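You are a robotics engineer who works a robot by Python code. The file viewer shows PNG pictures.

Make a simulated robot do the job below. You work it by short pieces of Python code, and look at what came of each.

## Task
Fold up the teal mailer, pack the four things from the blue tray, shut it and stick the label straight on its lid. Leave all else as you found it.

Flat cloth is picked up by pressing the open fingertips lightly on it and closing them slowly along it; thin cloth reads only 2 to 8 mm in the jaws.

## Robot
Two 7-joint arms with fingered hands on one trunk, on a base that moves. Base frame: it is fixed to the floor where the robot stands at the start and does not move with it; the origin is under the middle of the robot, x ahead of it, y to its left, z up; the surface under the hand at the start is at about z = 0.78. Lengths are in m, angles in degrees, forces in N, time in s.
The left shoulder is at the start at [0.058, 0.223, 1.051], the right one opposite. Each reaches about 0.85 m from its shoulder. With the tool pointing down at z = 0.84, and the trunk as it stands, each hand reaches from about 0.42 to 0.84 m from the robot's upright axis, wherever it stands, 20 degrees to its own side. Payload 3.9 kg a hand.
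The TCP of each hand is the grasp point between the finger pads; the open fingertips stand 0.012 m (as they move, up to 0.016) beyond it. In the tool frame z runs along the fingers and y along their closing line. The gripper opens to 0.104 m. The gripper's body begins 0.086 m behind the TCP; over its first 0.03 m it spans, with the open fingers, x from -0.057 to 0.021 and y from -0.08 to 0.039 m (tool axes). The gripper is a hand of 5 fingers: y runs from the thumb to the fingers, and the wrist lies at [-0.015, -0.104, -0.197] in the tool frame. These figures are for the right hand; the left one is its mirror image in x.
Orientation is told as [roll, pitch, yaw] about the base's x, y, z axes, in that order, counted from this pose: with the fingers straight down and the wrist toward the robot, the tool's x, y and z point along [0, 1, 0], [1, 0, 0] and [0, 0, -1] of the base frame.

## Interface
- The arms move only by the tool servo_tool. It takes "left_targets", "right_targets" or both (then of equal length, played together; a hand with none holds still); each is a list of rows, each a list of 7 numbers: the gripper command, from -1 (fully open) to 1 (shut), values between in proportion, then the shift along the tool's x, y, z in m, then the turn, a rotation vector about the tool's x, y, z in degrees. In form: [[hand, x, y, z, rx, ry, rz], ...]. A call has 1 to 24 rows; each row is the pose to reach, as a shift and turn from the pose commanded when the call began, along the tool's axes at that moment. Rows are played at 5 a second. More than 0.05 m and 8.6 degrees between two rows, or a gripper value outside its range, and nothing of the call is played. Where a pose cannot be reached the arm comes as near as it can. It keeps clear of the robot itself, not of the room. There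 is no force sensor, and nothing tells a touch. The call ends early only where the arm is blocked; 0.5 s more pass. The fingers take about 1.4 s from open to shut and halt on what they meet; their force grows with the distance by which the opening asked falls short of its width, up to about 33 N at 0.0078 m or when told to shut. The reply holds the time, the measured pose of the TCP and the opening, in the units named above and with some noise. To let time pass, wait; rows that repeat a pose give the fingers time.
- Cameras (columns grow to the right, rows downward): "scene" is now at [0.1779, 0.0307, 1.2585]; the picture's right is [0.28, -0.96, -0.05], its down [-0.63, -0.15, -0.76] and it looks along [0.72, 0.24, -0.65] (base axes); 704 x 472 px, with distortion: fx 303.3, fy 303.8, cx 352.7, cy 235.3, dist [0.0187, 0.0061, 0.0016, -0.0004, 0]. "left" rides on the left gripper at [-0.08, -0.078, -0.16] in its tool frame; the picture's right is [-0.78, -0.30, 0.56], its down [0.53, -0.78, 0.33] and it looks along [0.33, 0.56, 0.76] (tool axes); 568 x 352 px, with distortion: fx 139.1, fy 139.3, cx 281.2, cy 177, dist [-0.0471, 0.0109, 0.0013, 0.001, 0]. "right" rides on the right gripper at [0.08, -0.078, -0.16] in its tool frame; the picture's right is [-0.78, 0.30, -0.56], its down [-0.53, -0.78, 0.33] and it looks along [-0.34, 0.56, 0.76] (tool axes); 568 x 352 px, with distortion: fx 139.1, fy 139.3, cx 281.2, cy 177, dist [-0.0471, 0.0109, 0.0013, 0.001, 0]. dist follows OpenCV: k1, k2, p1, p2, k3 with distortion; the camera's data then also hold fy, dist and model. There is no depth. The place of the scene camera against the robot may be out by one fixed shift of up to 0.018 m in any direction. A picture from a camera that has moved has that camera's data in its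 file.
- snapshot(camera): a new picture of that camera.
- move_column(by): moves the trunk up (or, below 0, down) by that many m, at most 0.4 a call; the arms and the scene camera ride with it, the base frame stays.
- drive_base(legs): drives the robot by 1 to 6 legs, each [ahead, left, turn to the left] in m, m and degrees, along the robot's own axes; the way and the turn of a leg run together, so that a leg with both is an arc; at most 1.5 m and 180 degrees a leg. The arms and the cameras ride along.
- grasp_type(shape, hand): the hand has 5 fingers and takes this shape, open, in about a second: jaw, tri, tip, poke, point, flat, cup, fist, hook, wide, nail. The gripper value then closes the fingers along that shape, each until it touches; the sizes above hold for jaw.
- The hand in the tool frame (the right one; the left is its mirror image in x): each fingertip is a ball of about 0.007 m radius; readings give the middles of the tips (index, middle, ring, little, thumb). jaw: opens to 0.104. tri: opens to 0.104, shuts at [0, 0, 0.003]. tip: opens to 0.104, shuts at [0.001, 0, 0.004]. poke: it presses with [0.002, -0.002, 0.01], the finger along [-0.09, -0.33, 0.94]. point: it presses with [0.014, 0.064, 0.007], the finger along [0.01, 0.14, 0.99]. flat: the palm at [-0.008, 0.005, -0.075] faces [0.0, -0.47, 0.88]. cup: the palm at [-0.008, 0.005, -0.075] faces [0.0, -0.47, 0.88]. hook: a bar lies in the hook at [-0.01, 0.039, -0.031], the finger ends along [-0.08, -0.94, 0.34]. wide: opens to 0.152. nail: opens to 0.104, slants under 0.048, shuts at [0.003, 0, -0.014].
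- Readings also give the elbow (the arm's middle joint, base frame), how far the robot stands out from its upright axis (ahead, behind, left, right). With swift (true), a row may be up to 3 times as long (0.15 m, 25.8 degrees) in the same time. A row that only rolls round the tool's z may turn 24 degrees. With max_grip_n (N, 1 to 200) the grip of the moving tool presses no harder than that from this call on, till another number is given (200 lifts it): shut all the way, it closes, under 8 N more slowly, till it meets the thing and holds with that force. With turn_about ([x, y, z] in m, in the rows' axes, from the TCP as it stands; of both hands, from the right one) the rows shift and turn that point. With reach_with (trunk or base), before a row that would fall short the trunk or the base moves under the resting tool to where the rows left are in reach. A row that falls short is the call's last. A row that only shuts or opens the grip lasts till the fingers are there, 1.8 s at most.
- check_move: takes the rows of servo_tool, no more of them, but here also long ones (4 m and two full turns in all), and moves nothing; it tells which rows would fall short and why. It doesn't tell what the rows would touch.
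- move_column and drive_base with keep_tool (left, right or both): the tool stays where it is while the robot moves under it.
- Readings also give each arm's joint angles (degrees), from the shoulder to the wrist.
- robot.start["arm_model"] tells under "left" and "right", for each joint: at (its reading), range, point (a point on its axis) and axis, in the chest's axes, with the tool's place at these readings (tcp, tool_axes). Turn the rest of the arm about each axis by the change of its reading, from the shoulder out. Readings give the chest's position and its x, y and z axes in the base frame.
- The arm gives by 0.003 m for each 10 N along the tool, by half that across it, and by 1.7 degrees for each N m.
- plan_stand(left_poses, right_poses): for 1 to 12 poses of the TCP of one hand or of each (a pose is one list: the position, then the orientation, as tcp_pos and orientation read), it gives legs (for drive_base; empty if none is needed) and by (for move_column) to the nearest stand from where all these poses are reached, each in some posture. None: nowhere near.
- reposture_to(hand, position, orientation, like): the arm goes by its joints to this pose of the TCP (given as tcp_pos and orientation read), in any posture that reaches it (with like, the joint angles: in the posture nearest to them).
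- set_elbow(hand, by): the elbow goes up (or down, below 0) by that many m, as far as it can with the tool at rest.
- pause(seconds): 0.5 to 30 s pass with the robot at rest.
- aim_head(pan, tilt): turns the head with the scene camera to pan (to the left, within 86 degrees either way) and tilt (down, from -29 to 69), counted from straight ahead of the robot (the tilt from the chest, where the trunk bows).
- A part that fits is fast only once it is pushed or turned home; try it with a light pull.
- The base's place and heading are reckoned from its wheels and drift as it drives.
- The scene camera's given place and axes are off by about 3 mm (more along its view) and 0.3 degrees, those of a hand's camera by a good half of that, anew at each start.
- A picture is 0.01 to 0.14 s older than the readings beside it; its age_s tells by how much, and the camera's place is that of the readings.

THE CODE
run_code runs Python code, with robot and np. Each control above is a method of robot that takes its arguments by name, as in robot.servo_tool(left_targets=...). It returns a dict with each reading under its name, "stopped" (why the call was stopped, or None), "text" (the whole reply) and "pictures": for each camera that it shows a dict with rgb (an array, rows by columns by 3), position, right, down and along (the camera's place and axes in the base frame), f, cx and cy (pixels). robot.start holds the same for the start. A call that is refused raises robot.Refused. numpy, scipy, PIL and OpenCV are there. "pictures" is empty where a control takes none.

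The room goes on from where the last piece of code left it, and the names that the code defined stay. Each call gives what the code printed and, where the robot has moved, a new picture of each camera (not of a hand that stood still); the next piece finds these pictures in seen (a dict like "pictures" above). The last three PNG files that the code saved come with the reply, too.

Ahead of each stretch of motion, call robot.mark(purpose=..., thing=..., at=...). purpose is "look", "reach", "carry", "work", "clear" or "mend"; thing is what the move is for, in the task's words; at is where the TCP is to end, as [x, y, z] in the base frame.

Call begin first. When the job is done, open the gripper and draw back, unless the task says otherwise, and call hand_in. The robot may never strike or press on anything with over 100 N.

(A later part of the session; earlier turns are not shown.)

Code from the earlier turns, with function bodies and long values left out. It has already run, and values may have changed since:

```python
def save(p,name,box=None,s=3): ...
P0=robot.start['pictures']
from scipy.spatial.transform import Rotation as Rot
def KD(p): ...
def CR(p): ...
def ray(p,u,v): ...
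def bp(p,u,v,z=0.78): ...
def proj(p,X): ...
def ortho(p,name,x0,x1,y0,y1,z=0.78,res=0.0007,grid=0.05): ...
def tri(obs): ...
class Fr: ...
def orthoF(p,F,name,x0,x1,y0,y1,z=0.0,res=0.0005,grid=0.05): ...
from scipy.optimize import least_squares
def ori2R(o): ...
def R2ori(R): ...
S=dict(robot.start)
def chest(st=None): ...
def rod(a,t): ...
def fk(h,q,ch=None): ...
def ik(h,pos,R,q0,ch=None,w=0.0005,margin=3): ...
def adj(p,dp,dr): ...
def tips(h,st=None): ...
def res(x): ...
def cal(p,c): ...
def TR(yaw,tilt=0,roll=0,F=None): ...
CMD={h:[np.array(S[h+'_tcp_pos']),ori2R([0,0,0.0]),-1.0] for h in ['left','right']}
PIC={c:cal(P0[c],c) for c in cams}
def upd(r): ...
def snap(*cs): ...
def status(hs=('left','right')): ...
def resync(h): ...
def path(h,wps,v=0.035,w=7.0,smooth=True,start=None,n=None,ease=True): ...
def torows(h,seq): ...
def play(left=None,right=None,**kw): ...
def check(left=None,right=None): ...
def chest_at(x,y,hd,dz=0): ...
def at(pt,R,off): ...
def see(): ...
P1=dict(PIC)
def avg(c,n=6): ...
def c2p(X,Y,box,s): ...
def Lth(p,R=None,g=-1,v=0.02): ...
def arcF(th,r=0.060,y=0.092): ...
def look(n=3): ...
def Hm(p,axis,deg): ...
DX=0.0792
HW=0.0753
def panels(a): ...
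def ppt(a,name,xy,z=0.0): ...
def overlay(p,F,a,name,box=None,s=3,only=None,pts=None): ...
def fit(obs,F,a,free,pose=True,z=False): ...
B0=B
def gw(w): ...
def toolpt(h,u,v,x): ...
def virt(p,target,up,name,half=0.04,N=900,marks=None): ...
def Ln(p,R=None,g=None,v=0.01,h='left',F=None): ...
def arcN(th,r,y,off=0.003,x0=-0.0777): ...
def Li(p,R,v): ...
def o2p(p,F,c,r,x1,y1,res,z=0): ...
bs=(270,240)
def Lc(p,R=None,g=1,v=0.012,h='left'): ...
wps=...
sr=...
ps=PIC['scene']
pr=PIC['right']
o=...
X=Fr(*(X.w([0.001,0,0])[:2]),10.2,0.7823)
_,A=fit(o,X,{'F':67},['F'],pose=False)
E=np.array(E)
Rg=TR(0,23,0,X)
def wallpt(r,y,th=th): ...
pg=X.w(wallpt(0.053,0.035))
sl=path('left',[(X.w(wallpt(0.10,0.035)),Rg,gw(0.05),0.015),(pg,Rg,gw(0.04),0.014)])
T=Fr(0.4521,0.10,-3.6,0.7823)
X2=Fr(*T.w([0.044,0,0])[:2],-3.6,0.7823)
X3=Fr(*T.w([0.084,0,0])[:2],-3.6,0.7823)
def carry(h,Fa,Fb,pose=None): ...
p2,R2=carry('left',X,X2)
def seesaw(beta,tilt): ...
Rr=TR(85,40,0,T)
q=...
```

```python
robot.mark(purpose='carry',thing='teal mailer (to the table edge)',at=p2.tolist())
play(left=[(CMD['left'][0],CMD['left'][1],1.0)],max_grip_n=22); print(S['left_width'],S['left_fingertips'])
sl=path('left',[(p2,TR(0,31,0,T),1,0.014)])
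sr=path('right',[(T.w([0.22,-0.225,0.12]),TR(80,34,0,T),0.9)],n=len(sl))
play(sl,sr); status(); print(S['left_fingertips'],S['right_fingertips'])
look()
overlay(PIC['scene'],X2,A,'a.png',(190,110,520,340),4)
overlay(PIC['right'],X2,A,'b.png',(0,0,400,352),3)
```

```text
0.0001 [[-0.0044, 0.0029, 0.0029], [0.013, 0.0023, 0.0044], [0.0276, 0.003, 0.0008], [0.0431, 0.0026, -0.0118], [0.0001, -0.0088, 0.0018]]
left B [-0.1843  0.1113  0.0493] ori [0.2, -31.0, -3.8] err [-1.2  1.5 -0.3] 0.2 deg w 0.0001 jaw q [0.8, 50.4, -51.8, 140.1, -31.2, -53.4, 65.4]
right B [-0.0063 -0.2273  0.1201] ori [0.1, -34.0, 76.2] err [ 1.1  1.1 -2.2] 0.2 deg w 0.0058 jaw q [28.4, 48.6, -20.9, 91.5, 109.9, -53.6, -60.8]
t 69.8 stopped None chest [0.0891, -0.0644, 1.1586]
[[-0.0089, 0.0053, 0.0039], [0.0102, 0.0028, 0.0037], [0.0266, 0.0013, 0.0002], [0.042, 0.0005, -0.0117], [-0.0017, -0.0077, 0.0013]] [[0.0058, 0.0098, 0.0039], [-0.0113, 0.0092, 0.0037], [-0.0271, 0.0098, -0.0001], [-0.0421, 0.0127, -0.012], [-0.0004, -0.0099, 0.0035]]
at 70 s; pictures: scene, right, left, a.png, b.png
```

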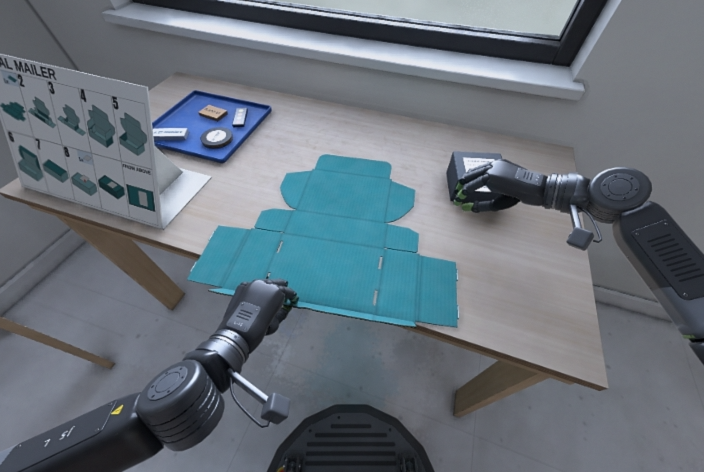

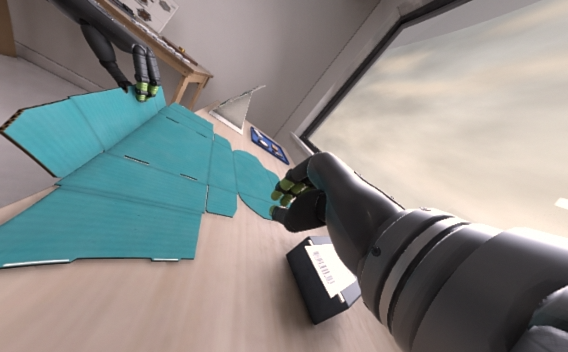

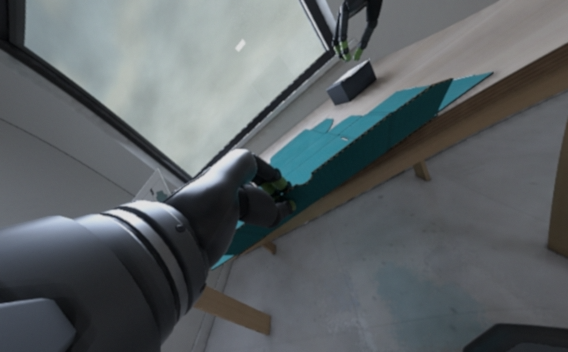

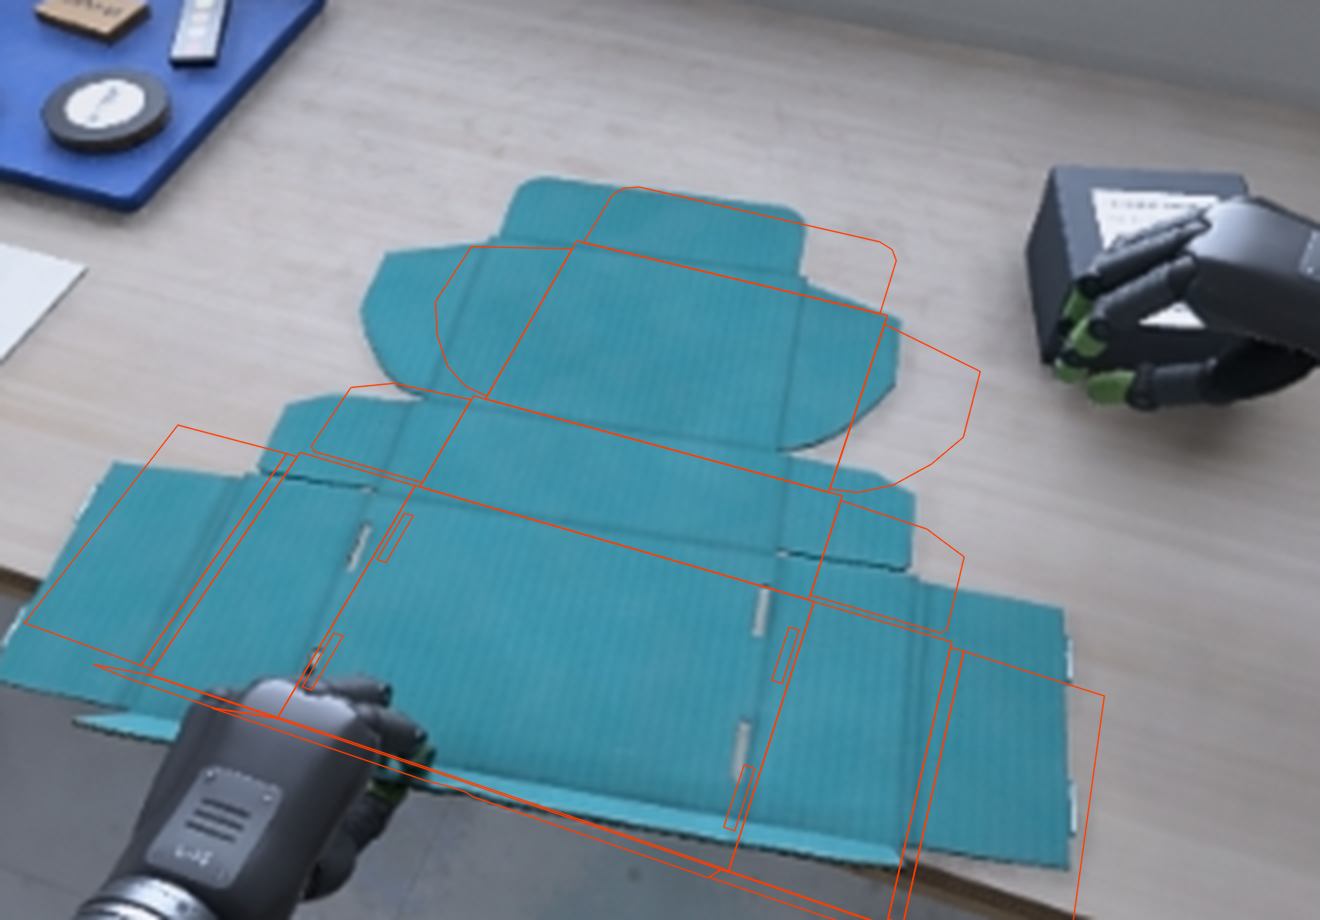

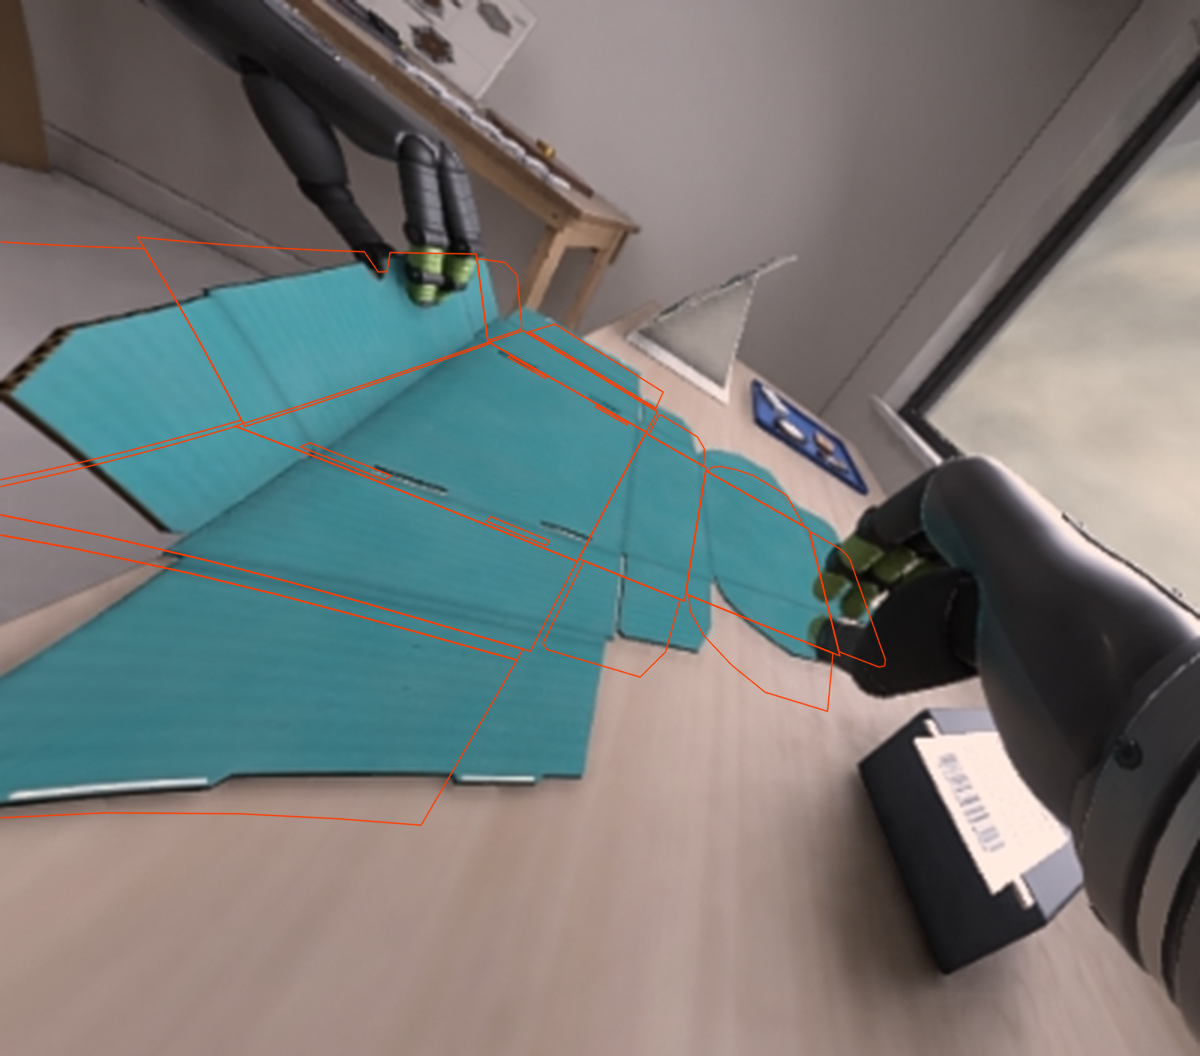

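```python
ps=PIC['scene']; pr=PIC['right']; bs=(190,110)
o=[(ps,c2p(a,b,bs,4),k,xy) for a,b,k,xy in [(359,546,'base',(0.042,0.1143)),(762,611,'base',(0.042,-0.1143)),(741,749,'base',(-0.042,-0.1143)),(113,463,'iL',(0.0735,0.2755)),(1063,608,'iR',(0.0735,-0.2755)),(1068,868,'iR',(-0.0735,-0.2755)),(386,254,'dL',(0.279,0.175)),(900,321,'dR',(0.279,-0.175)),(75,720,'eFL',(-0.1355,0.1916))]]
o+=[(pr,c2p(a,b,(0,0),3),k,xy) for a,b,k,xy in [(410,480,'base',(-0.042,-0.1143)),(564,530,'base',(0.042,-0.1143)),(583,775,'iR',(0.0735,-0.2755)),(207,291,'F',(-0.1545,-0.117)),(5,395,'eFR',(-0.1355,-0.1916))]]
X,A=fit(o,X2,A,['F'])
print(T.l(X.o),X.l(CMD['left'][0]))
dy=-3.6-X.yaw
pa=CMD['left'][0].copy()
def seesaw(beta,tilt,yaw):
    q=T.l(pa)-np.array([0,0,-0.003]); q=Rot.from_euler('y',-beta,degrees=True).apply(q)+np.array([0,0,-0.003])
    return T.w(q),TR(0,tilt,0,T)@Rot.from_euler('z',-yaw,degrees=True).as_matrix(),1
sl=path('left',[(pa,TR(dy,31,0,T),1)],n=5)+path('left',[(*seesaw(b,tl,dy*f),0.007) for b,tl,f in [(8,35,0.9),(17,40,0.8),(26,45,0.75),(35,50,0.7)]],start=(pa,TR(dy,31,0,T),1))
check(sl);
```

```text
pose [0.5024 0.108  0.7823] 5.31 {'F': np.float64(60.4)} res [0.0, 0.2, 0.3, -0.3, 0.2, 0.4, 0.2, -0.0, 0.8, -0.1, 1.3, 0.6, 0.1, -0.4, 0.5, -0.5, -0.2, 0.3, -0.1, -0.3, 1.1, 0.4, 0.6, -0.3, -0.2, -1.9, 0.5, -0.9]
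[0.04972431 0.01112723 0.        ] [-0.10285877  0.04028509  0.04733979]
every row is in reach
left fingertips at the last pose, as now bent (base frame): [[0.383, 0.131, 0.788], [0.384, 0.149, 0.788], [0.382, 0.167, 0.791], [0.375, 0.182, 0.8], [0.374, 0.139, 0.78]]
at 70 s; pictures: scene
```

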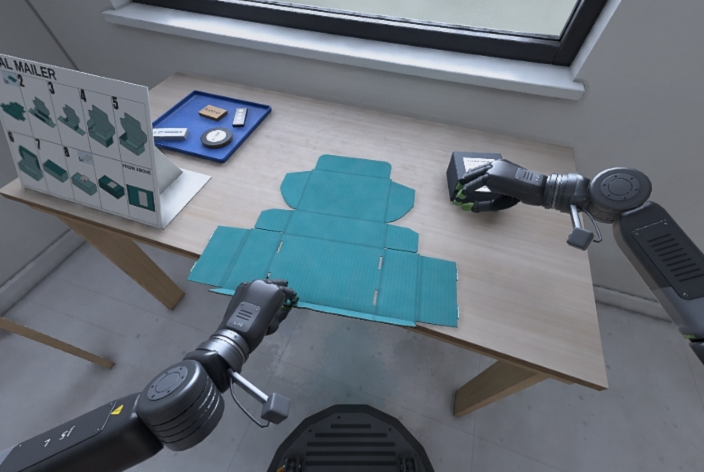

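```python
sr=path('right',[(T.w([0.225,-0.215,0.03]),Rr,0.9)],n=len(sl))
robot.mark(purpose='work',thing='teal mailer (tip it over the table edge to raise the lid)',at=sl[-1][0].tolist())
play(sl,sr); status(); print(S['left_fingertips'])
look()
save(PIC['scene'],'a.png',(190,110,520,370),3.5)
save(PIC['right'],'b.png',(0,0,400,352),3)
```

```text
left B [-0.2005  0.1166  0.0084] ori [7.5, -49.9, -13.5] err [0.  1.  1.2] 0.4 deg w 0.0001 jaw q [-17.0, 47.1, -45.1, 123.2, -92.3, -35.0, 107.5]
right B [ 0.0007 -0.2193  0.0322] ori [0.3, -39.8, 81.0] err [-0.1  1.  -0.1] 0.4 deg w 0.0058 jaw q [26.3, 36.8, -18.3, 72.3, 116.4, -62.8, -84.9]
t 73.8 stopped None chest [0.0891, -0.0646, 1.1614]
[[-0.0062, 0.0041, 0.0035], [0.0102, 0.0028, 0.0037], [0.0267, 0.0, -0.0001], [0.042, 0.0005, -0.0117], [-0.0001, -0.0092, 0.0016]]
at 74 s; pictures: scene, right, left, a.png, b.png
```

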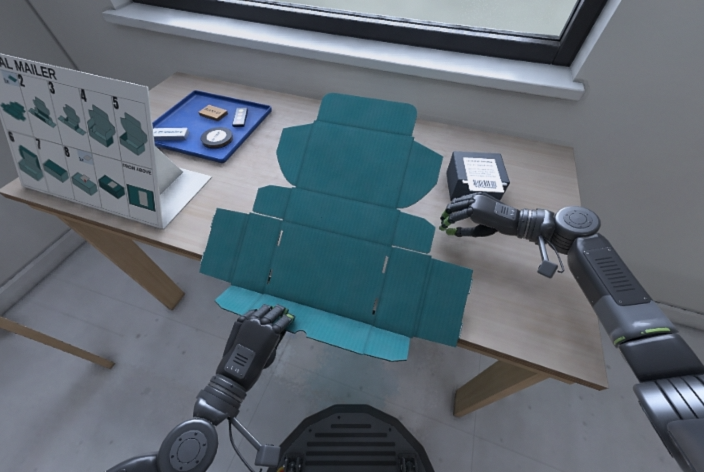

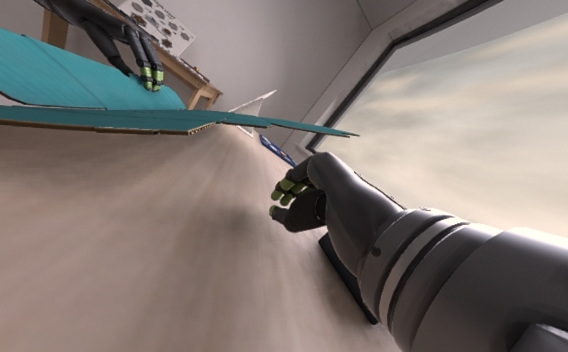

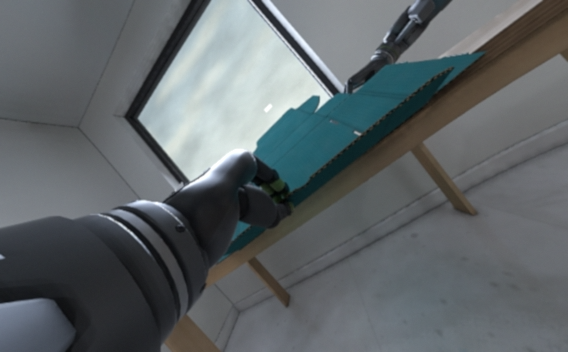

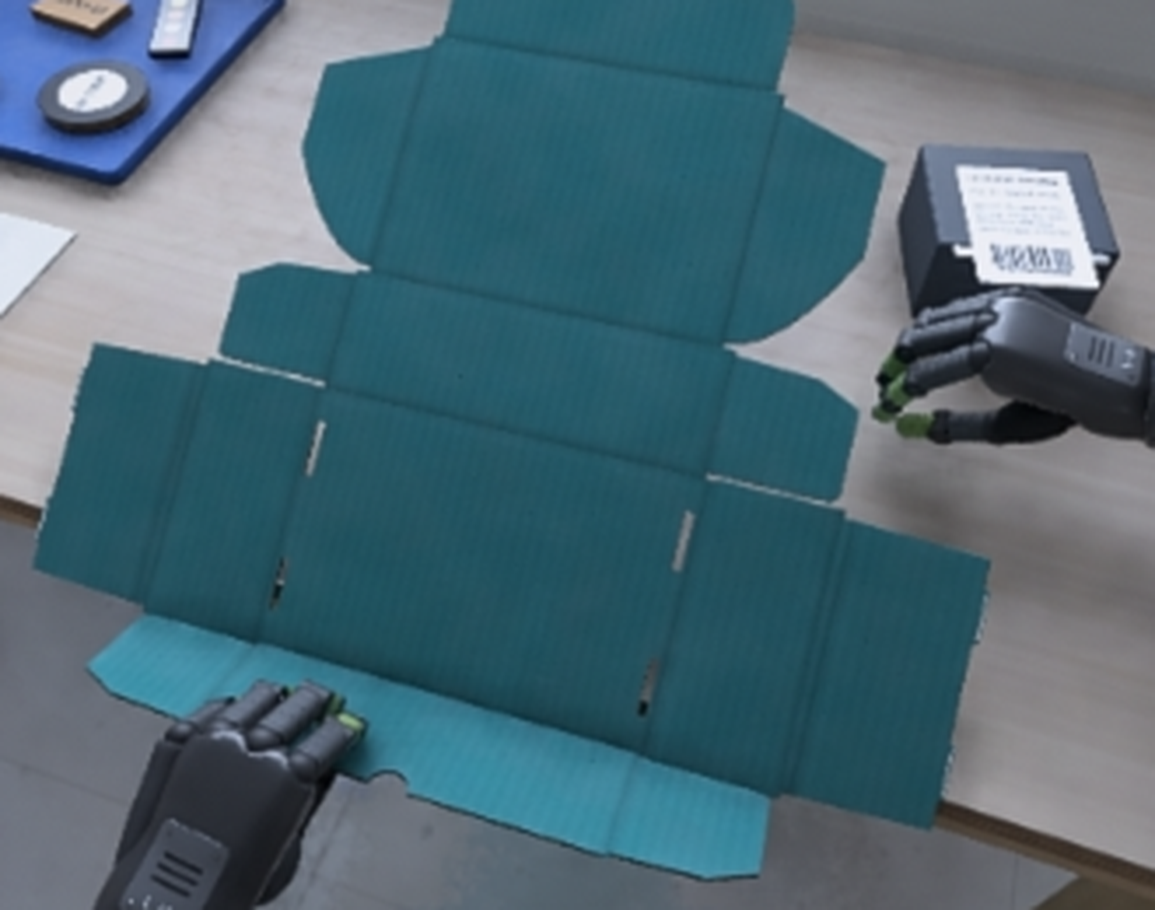

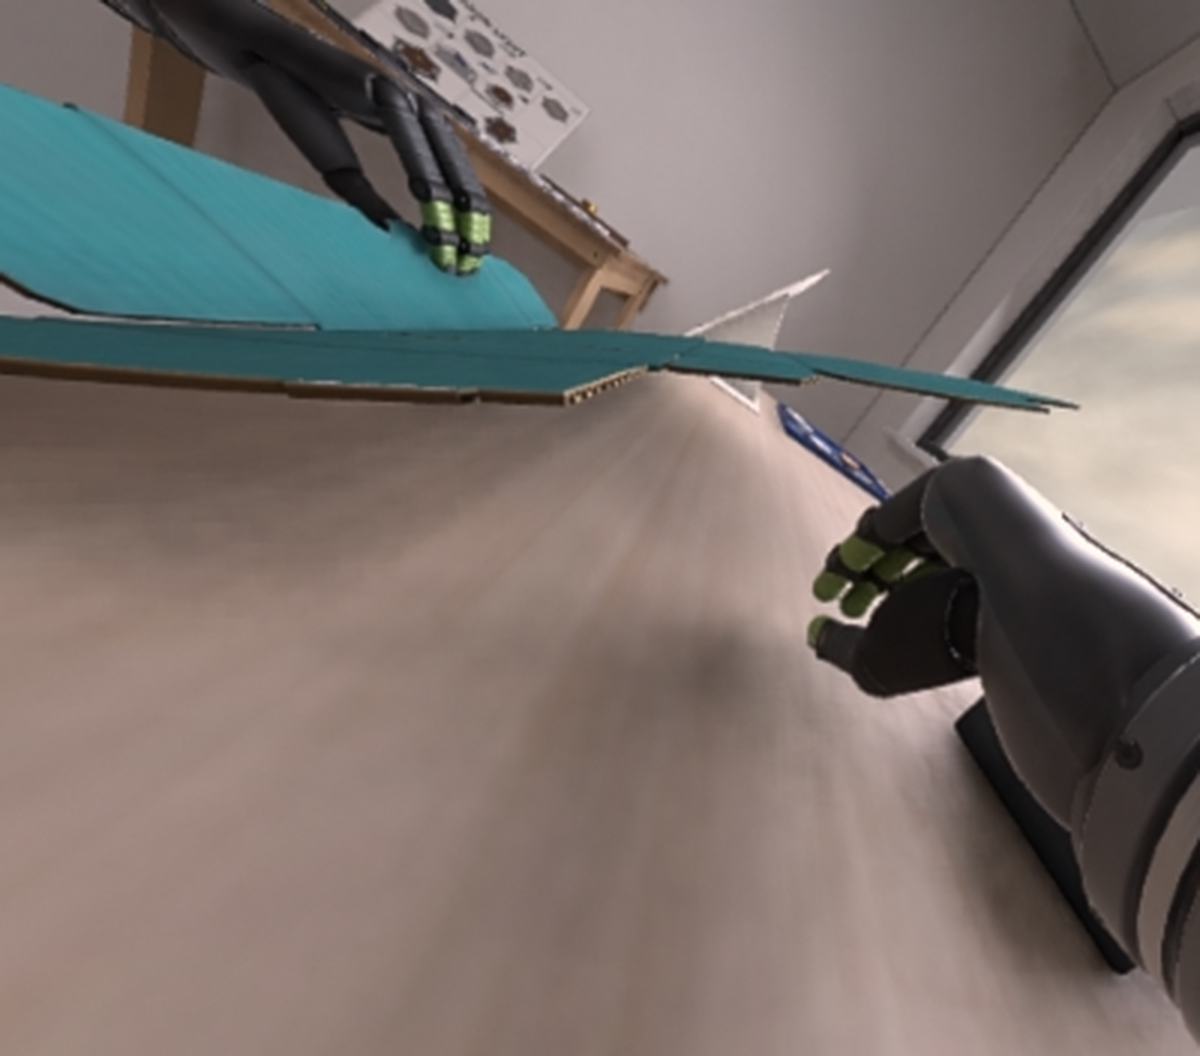

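```python
class Fr:
    def __init__(s,x,y,yaw,z=0.78,pitch=0.0,roll=0.0):
        s.o=np.array([x,y,z]); s.yaw=yaw; s.pitch=pitch; s.roll=roll
        s.R=Rot.from_euler('xyz',[roll,-pitch,yaw],degrees=True).as_matrix()
    def w(s,p): return np.array(p,float)@s.R.T+s.o
    def l(s,p): return (np.array(p,float)-s.o)@s.R
def fit(obs,F,a,free,pose=True,z=False,tilt=False,quiet=False):
    def unpack(x):
        G=Fr(F.o[0]+x[0]*pose,F.o[1]+x[1]*pose,F.yaw+x[2]*pose*100,F.o[2]+x[3]*z,getattr(F,'pitch',0)+x[4]*100*tilt,getattr(F,'roll',0)+x[5]*100*tilt); b=dict(a); b.update({k:float(a.get(k,0)+x[6+i]*100) for i,k in enumerate(free)}); return G,b
    def f(x):
        G,b=unpack(x); pn=panels(b); r=[]
        for p,uv,k,xy in obs:
            M=pn[k][0]; r+=list(proj(p,G.w(M[:3,:3]@np.array([xy[0],xy[1],xy[2] if len(xy)>2 else 0])+M[:3,3]))[0]-uv)
        return np.r_[r,x*1e-3]
    r=least_squares(f,np.zeros(6+len(free))); G,b=unpack(r.x)
    print('pose',G.o.round(4),'T',T.l(G.o).round(4),'yaw %.2f pitch %.1f roll %.1f'%(G.yaw,G.pitch,G.roll),{k:round(b[k],1) for k in free},'res',r.fun[:2*len(obs)].round(1).tolist())
    return G,b
ps=PIC['scene']; pr=PIC['right']
o=[(ps,c2p(a,b,bs,3.5),k,xy) for a,b,k,xy in [(316,448,'base',(0.042,0.1143)),(683,541,'base',(0.042,-0.1143)),(647,687,'base',(-0.042,-0.1143)),(94,344,'iL',(0.0735,0.2755)),(34,569,'iL',(-0.0735,0.2755)),(990,561,'iR',(0.0735,-0.2755)),(934,828,'iR',(-0.0735,-0.2755)),(326,65,'dL',(0.279,0.175)),(885,163,'dR',(0.279,-0.175)),(87,668,'eFL',(-0.1355,0.1916)),(759,873,'eFR',(-0.1355,-0.1916)),(858,410,'eBR',(0.1355,-0.1916)),(240,274,'eBL',(0.1355,0.1916))]]
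o+=[(pr,c2p(a,b,(0,0),3),k,xy) for a,b,k,xy in [(566,394,'iR',(0.0735,-0.2755)),(803,379,'eBR',(0.1355,-0.1916)),(1048,409,'dR',(0.279,-0.175)),(1079,405,'tuck',(0.375,-0.095)),(66,103,'F',(-0.1545,-0.117))]]
Xs,As=fit(o,Fr(0.49,0.1,-3.6,0.81,33),{'F':60,'B':-3,'lid':-2},['F','B','lid'],z=True,tilt=True)
for k,xy in [('base',(DX,-0.117)),('B',(DX+HW,-0.117)),('dR',(0.222,-0.175)),('dR',(0.279,-0.175)),('eBR',(0.1355,-0.1916)),('iR',(0.0735,-0.2755)),('base',(-DX,0))]: print(k,xy,T.l(Xs.w(ppt(As,k,xy))).round(3))
print(T.l(PIC['right']['position']),Xs.l(CMD['left'][0]))
overlay(pr,Xs,As,'a.png',(0,0,400,352),3)
```

```text
pose [0.4889 0.1002 0.8061] T [0.0367 0.0025 0.0238] yaw -0.72 pitch 33.2 roll -1.6 {'F': 59.1, 'B': -1.7, 'lid': -1.0} res [-0.5, 0.2, 0.1, -0.1, 0.4, 0.3, 0.3, -0.4, -0.2, 0.3, 0.8, -1.0, -0.6, 1.0, -0.2, -0.5, 0.4, -0.9, 0.3, -0.2, -0.2, 0.2, 0.4, 0.0, -0.0, 0.2, 0.4, -0.0, -1.6, 0.1, -0.1, 0.1, -0.2, 0.3, 0.0, 0.0]
base (0.0792, -0.117) [ 0.107 -0.111  0.07 ]
B (0.15450000000000003, -0.117) [ 0.171 -0.108  0.109]
dR (0.222, -0.175) [ 0.231 -0.163  0.145]
dR (0.279, -0.175) [ 0.28  -0.161  0.174]
eBR (0.1355, -0.1916) [ 0.158 -0.183  0.101]
iR (0.0735, -0.2755) [ 0.108 -0.27   0.07 ]
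base (-0.0792, 0) [-0.029 -0.001 -0.02 ]
[ 0.13142818 -0.37057881  0.1042    ] [-0.10361613  0.03689238  0.04618878]
at 74 s; pictures: a.png
```

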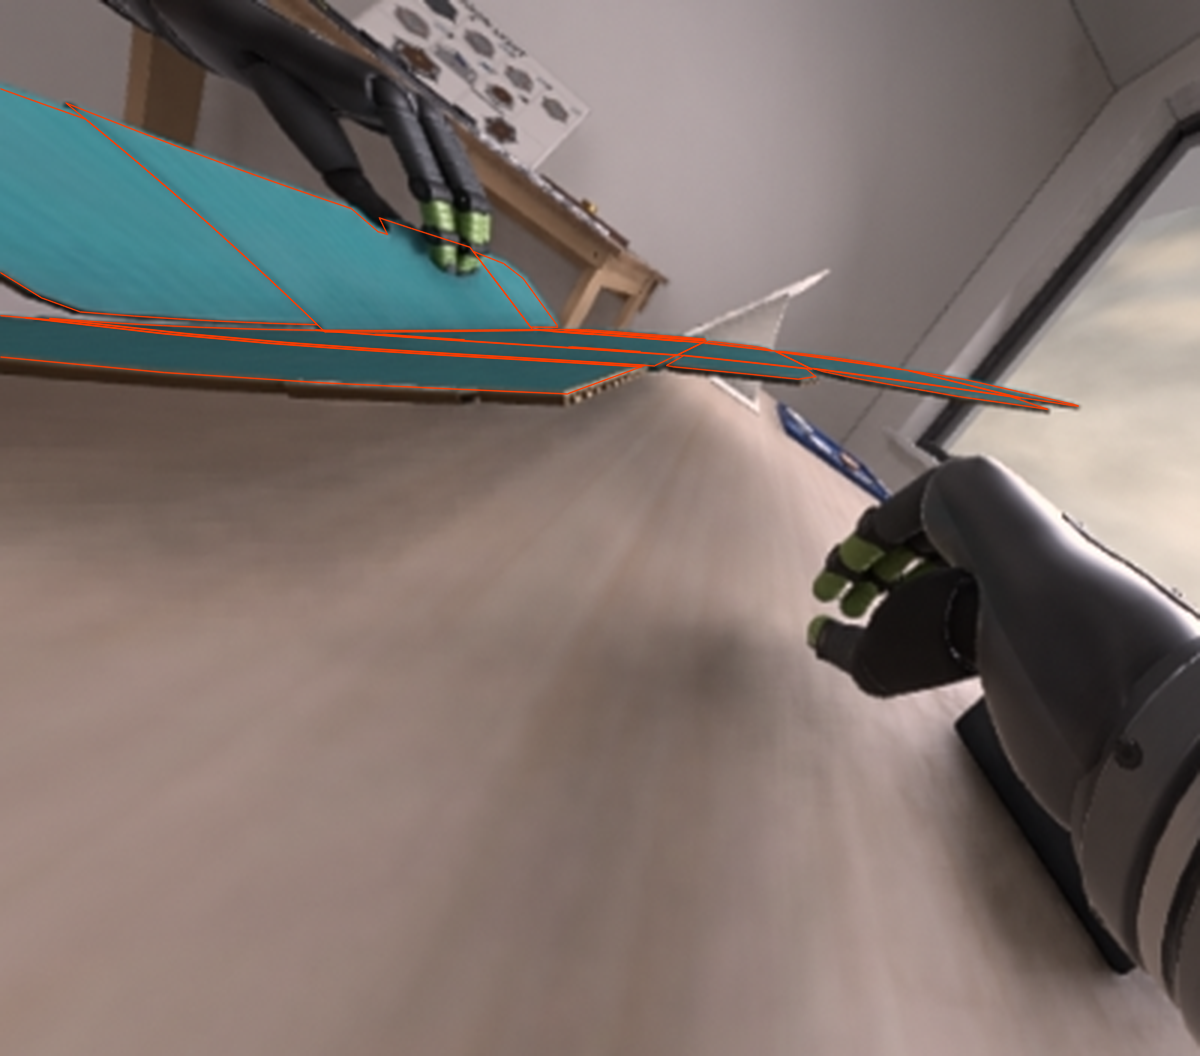

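```python
sr=path('right',[(T.w([0.238,-0.078,0.024]),TR(86,40,0,T),0.9,0.03)])
robot.mark(purpose='reach',thing='teal mailer lid (hand under it)',at=sr[-1][0].tolist())
sl=[tuple(CMD['left'])]*len(sr)+path('left',[(CMD['left'][0]+T.R@np.array([0.037,0,0.025]),TR(-7,48,4,T),1,0.008)])
play(sl,sr); status()
look()
save(PIC['scene'],'a.png',(190,80,520,370),3.5)
save(PIC['right'],'b.png',(0,0,400,352),3)
```

```text
left B [-0.1651  0.1032  0.0332] ori [4.3, -48.2, -11.1] err [0.8 0.1 1. ] 0.4 deg w 0.0001 jaw q [-11.1, 44.9, -43.3, 126.6, -71.7, -31.2, 91.4]
right B [ 0.0582 -0.0955  0.0267] ori [0.2, -40.1, 82.0] err [-0.  -0.1  0.4] 0.3 deg w 0.0058 jaw q [37.4, 22.4, -27.6, 63.3, 107.8, -55.3, -82.4]
t 76.9 stopped None chest [0.0885, -0.065, 1.1586]
at 77 s; pictures: scene, right, left, a.png, b.png
```

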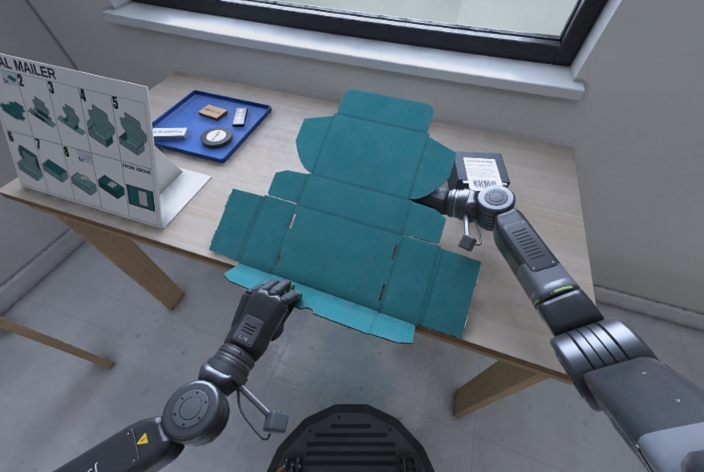

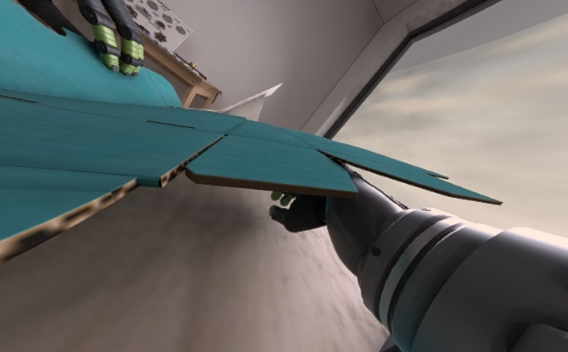

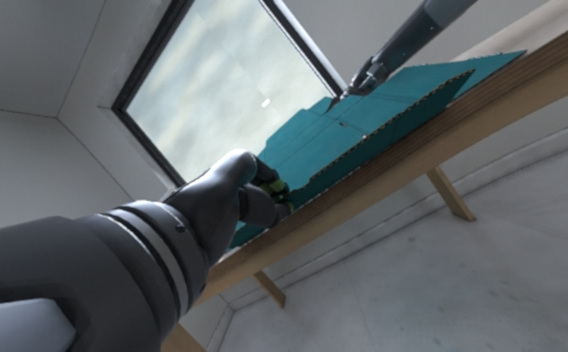

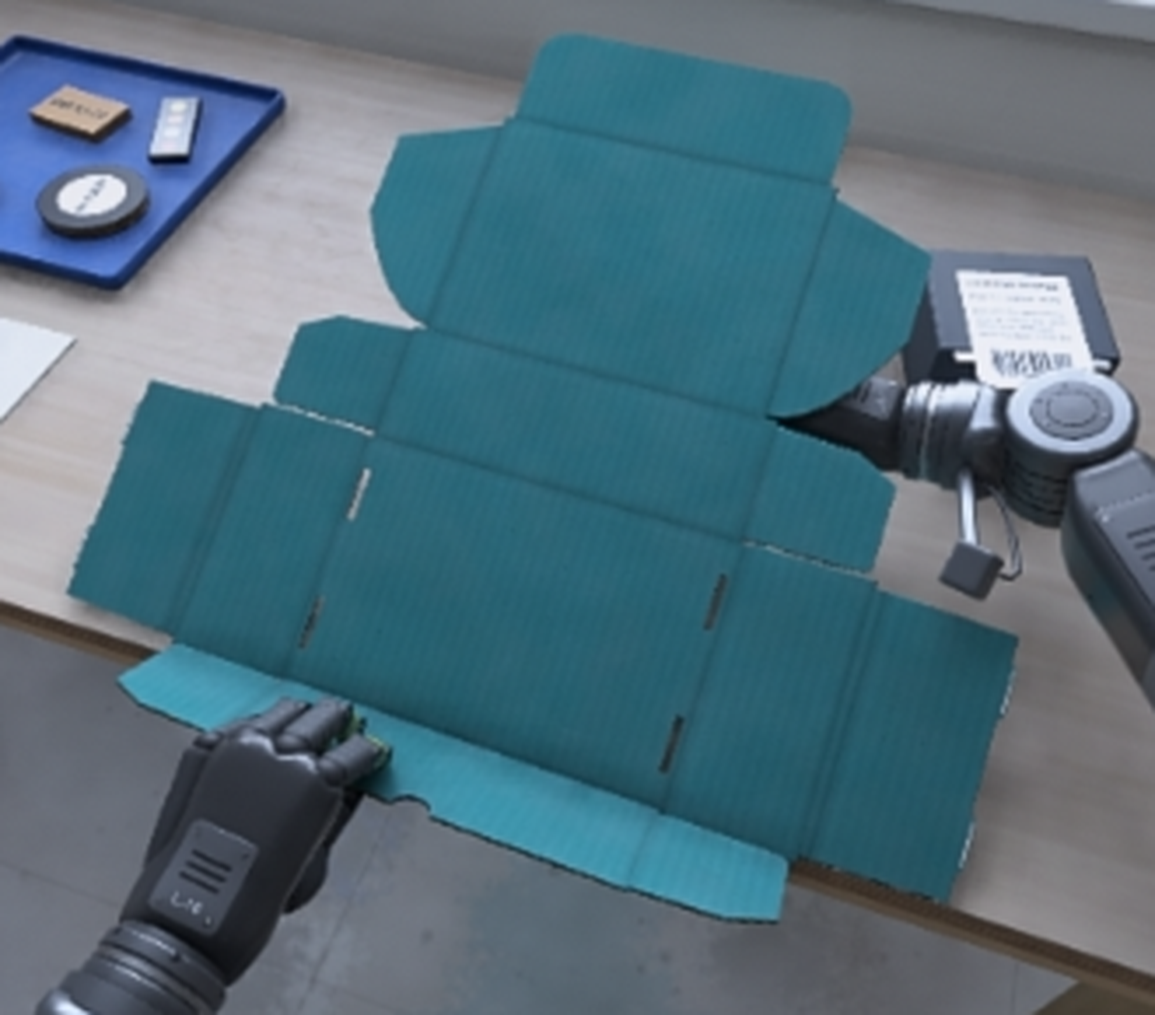

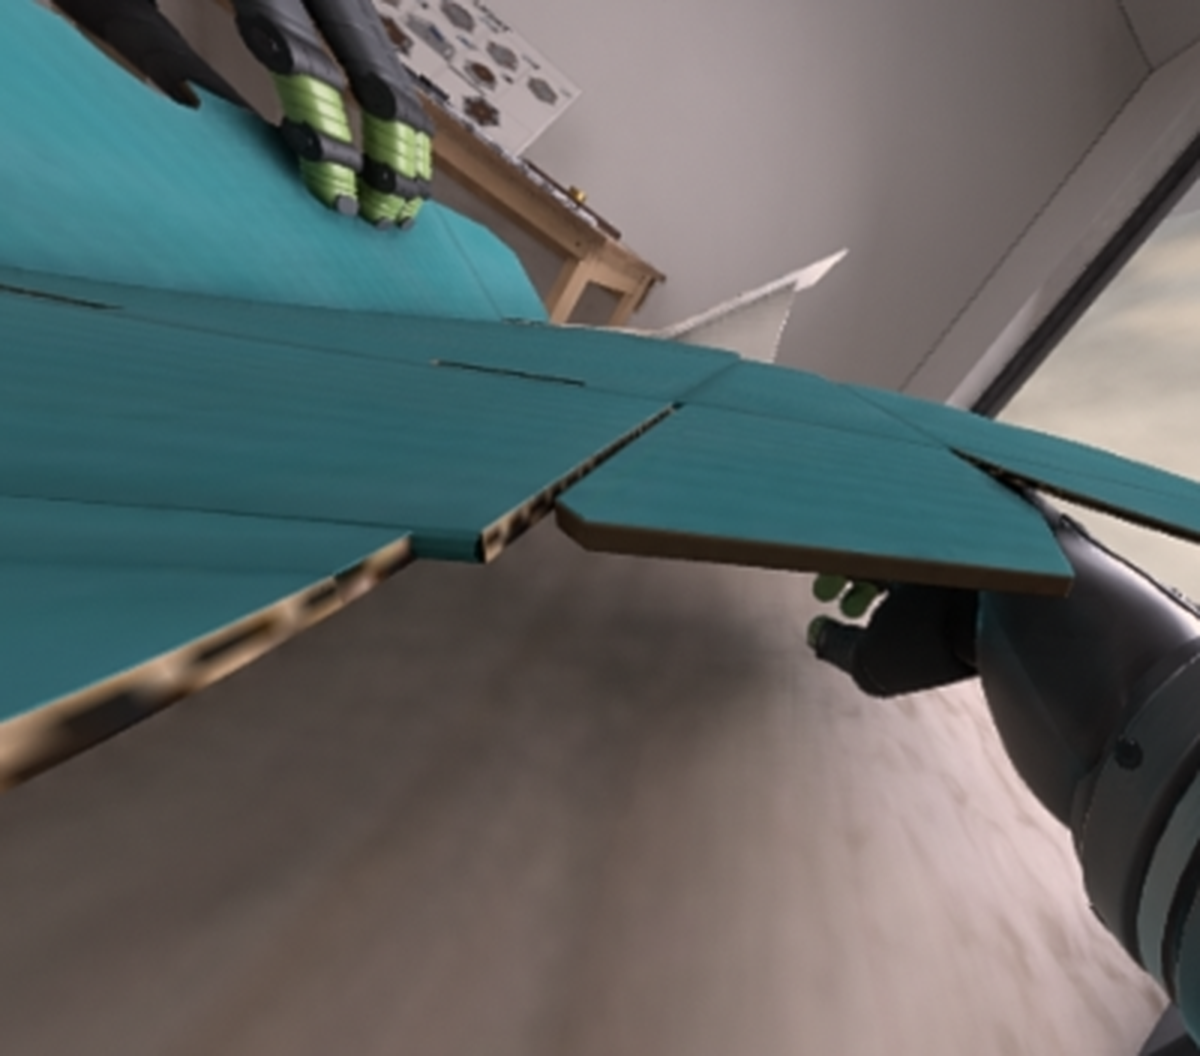

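```python
ps=PIC['scene']; pr=PIC['right']; bs=(190,80)
o=[(ps,c2p(a,b,bs,3.5),k,xy) for a,b,k,xy in [(359,494,'base',(0.042,0.1143)),(716,602,'base',(0.042,-0.1143)),(672,744,'base',(-0.042,-0.1143)),(310,622,'base',(-0.042,0.1143)),(151,381,'iL',(0.0735,0.2755)),(69,593,'iL',(-0.0735,0.2755)),(1017,637,'iR',(0.0735,-0.2755)),(400,135,'dL',(0.279,0.175)),(931,257,'dR',(0.279,-0.175)),(119,682,'eFL',(-0.1355,0.1916)),(779,919,'eFR',(-0.1355,-0.1916)),(895,485,'eBR',(0.1355,-0.1916)),(299,325,'eBL',(0.1355,0.1916))]]
o+=[(pr,c2p(a,b,(0,0),3),k,xy) for a,b,k,xy in [(510,373,'base',(0.042,-0.1143)),(1072,576,'eBR',(0.1355,-0.1916)),(483,530,'oR',(0.079,-0.1955))]]
o+=[(pr,(502,202),'dR',(0.279,-0.175)),(PIC['left'],(475,70.5),'eFR',(-0.1355,-0.1916)),(PIC['left'],(526,51),'iR',(-0.0735,-0.2755))]
Xs,As=fit(o,Xs,As,['F','B','lid'],z=True,tilt=True)
for k,xy in [('base',(-DX,-0.12)),('base',(-DX,0.12)),('F',(-DX-HW,0))]: print(k,xy,T.l(Xs.w(ppt(As,k,xy))).round(4))
# label corners from earlier pictures
p1=P1['scene']
def o2pB(p,c,r): return proj(p,B0.w([0.42-r*0.0007,0.32-c*0.0007,0.002]))[0]
def o2pO(p,c,r): return proj(adj(p,np.zeros(3),np.zeros(3)),[1.05-r*0.0008,0.6-c*0.0008,0.78])[0]
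LAB={}
for nm,a,b in [('FL',(906,391),(1005,243)),('BL',(924,203),(969,47)),('BR',(1047,212),(1097,29))]:
    Q,e=tri([(p1,*o2pB(p1,*a)),(cal(P0['right'],'right'),*o2pO(P0['right'],*b))]); LAB[nm]=Q; print(nm,Q.round(4),T.l(Q).round(3),e)
```

```text
pose [0.524  0.0903 0.8195] T [ 0.0723 -0.0052  0.0372] yaw -4.77 pitch 28.5 roll 0.2 {'F': 61.1, 'B': -2.1, 'lid': -0.8} res [-0.2, -0.7, 0.4, -0.5, 0.5, -0.3, 0.7, -0.0, -0.1, -0.8, -0.3, 0.3, 1.5, -1.2, -0.1, -1.0, 1.0, -1.6, -0.1, -0.6, -0.0, -0.1, 0.7, -0.3, 0.2, -0.8, 2.0, 0.7, 0.2, 0.1, -0.5, -0.0, -1.4, -0.9, -0.0, 0.7, 2.1, -0.1]
base (-0.0792, -0.12) [ 0.0005 -0.1238 -0.001 ]
base (-0.0792, 0.12) [ 0.005   0.1162 -0.0002]
F (-0.15450000000000003, 0) [-0.0594 -0.0027  0.04  ]
FL [ 0.7537 -0.1599  0.852 ] [ 0.317 -0.24   0.07 ] [[0.8, 1.2], [-0.1, -0.8]]
BL [ 0.8673 -0.1375  0.8543] [ 0.429 -0.211  0.072] [[0.3, 0.2], [-0.1, -0.2]]
BR [ 0.8776 -0.2125  0.8562] [ 0.444 -0.285  0.074] [[1.2, 1.3], [-0.2, -0.9]]
at 77 s; pictures: none, as the robot has not moved
```

```python
FT={'left':np.array([0.002,0.059,0.004]),'right':np.array([-0.002,0.059,0.004])}
Rh=TR(0,13,0,T)
p0=CMD['left'][0]+T.R@np.array([0.014,0,0.0])
sl=path('left',[(p0,None,1,0.006)])
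sl+=path('left',[(p0+np.array([0,0,0.004]),TR(-5,44,3,T),0.0),(p0+T.R@np.array([0.006,-0.02,0.008]),TR(-2,32,1,T),-0.8,0.015),(at(T.w([0.054,-0.025,0.042]),Rh,FT['left']),Rh,-1,0.015)],start=sl[-1],w=6)
sl+=path('left',[(at(T.w([0.056,-0.025,0.012]),Rh,FT['left']),Rh,-1,0.008),(at(T.w([0.053,-0.025,0.000]),Rh,FT['left']),Rh,-1,0.005)],start=sl[-1])
robot.mark(purpose='work',thing='teal mailer (press the base flat, back wall starts to fold)',at=sl[-1][0].tolist())
play(sl); status(); print(S['left_fingertips'],T.l(tips('left')).round(3))
look()
save(PIC['scene'],'a.png',(190,60,520,370),3.5)
save(PIC['right'],'b.png',(0,0,400,352),3)
```

```text
left B [-0.1539  0.0331  0.0066] ori [0.1, -16.8, -3.8] err [ 0.6 -0.3 13.7] 3.8 deg w 0.0978 jaw q [16.2, 30.0, -58.0, 127.9, -11.8, -70.1, 49.6]
right B [ 0.0585 -0.0955  0.0265] ori [0.0, -40.5, 82.5] err [ 0.3 -0.   0.2] 0.5 deg w 0.0058 jaw q [37.3, 22.2, -27.2, 62.8, 108.4, -55.7, -83.3]
t 81.9 stopped None chest [0.0881, -0.0661, 1.1595]
[[-0.0058, 0.0569, 0.0029], [0.0113, 0.0661, 0.0033], [0.0277, 0.0594, 0.0001], [0.0434, 0.0572, -0.0186], [0.0001, -0.0594, 0.0004]] [[ 0.05  -0.033  0.018]
 [ 0.059 -0.016  0.02 ]
 [ 0.052  0.     0.021]
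 [ 0.045  0.016  0.039]
 [-0.062 -0.027 -0.013]]
at 82 s; pictures: scene, left, a.png, b.png
```

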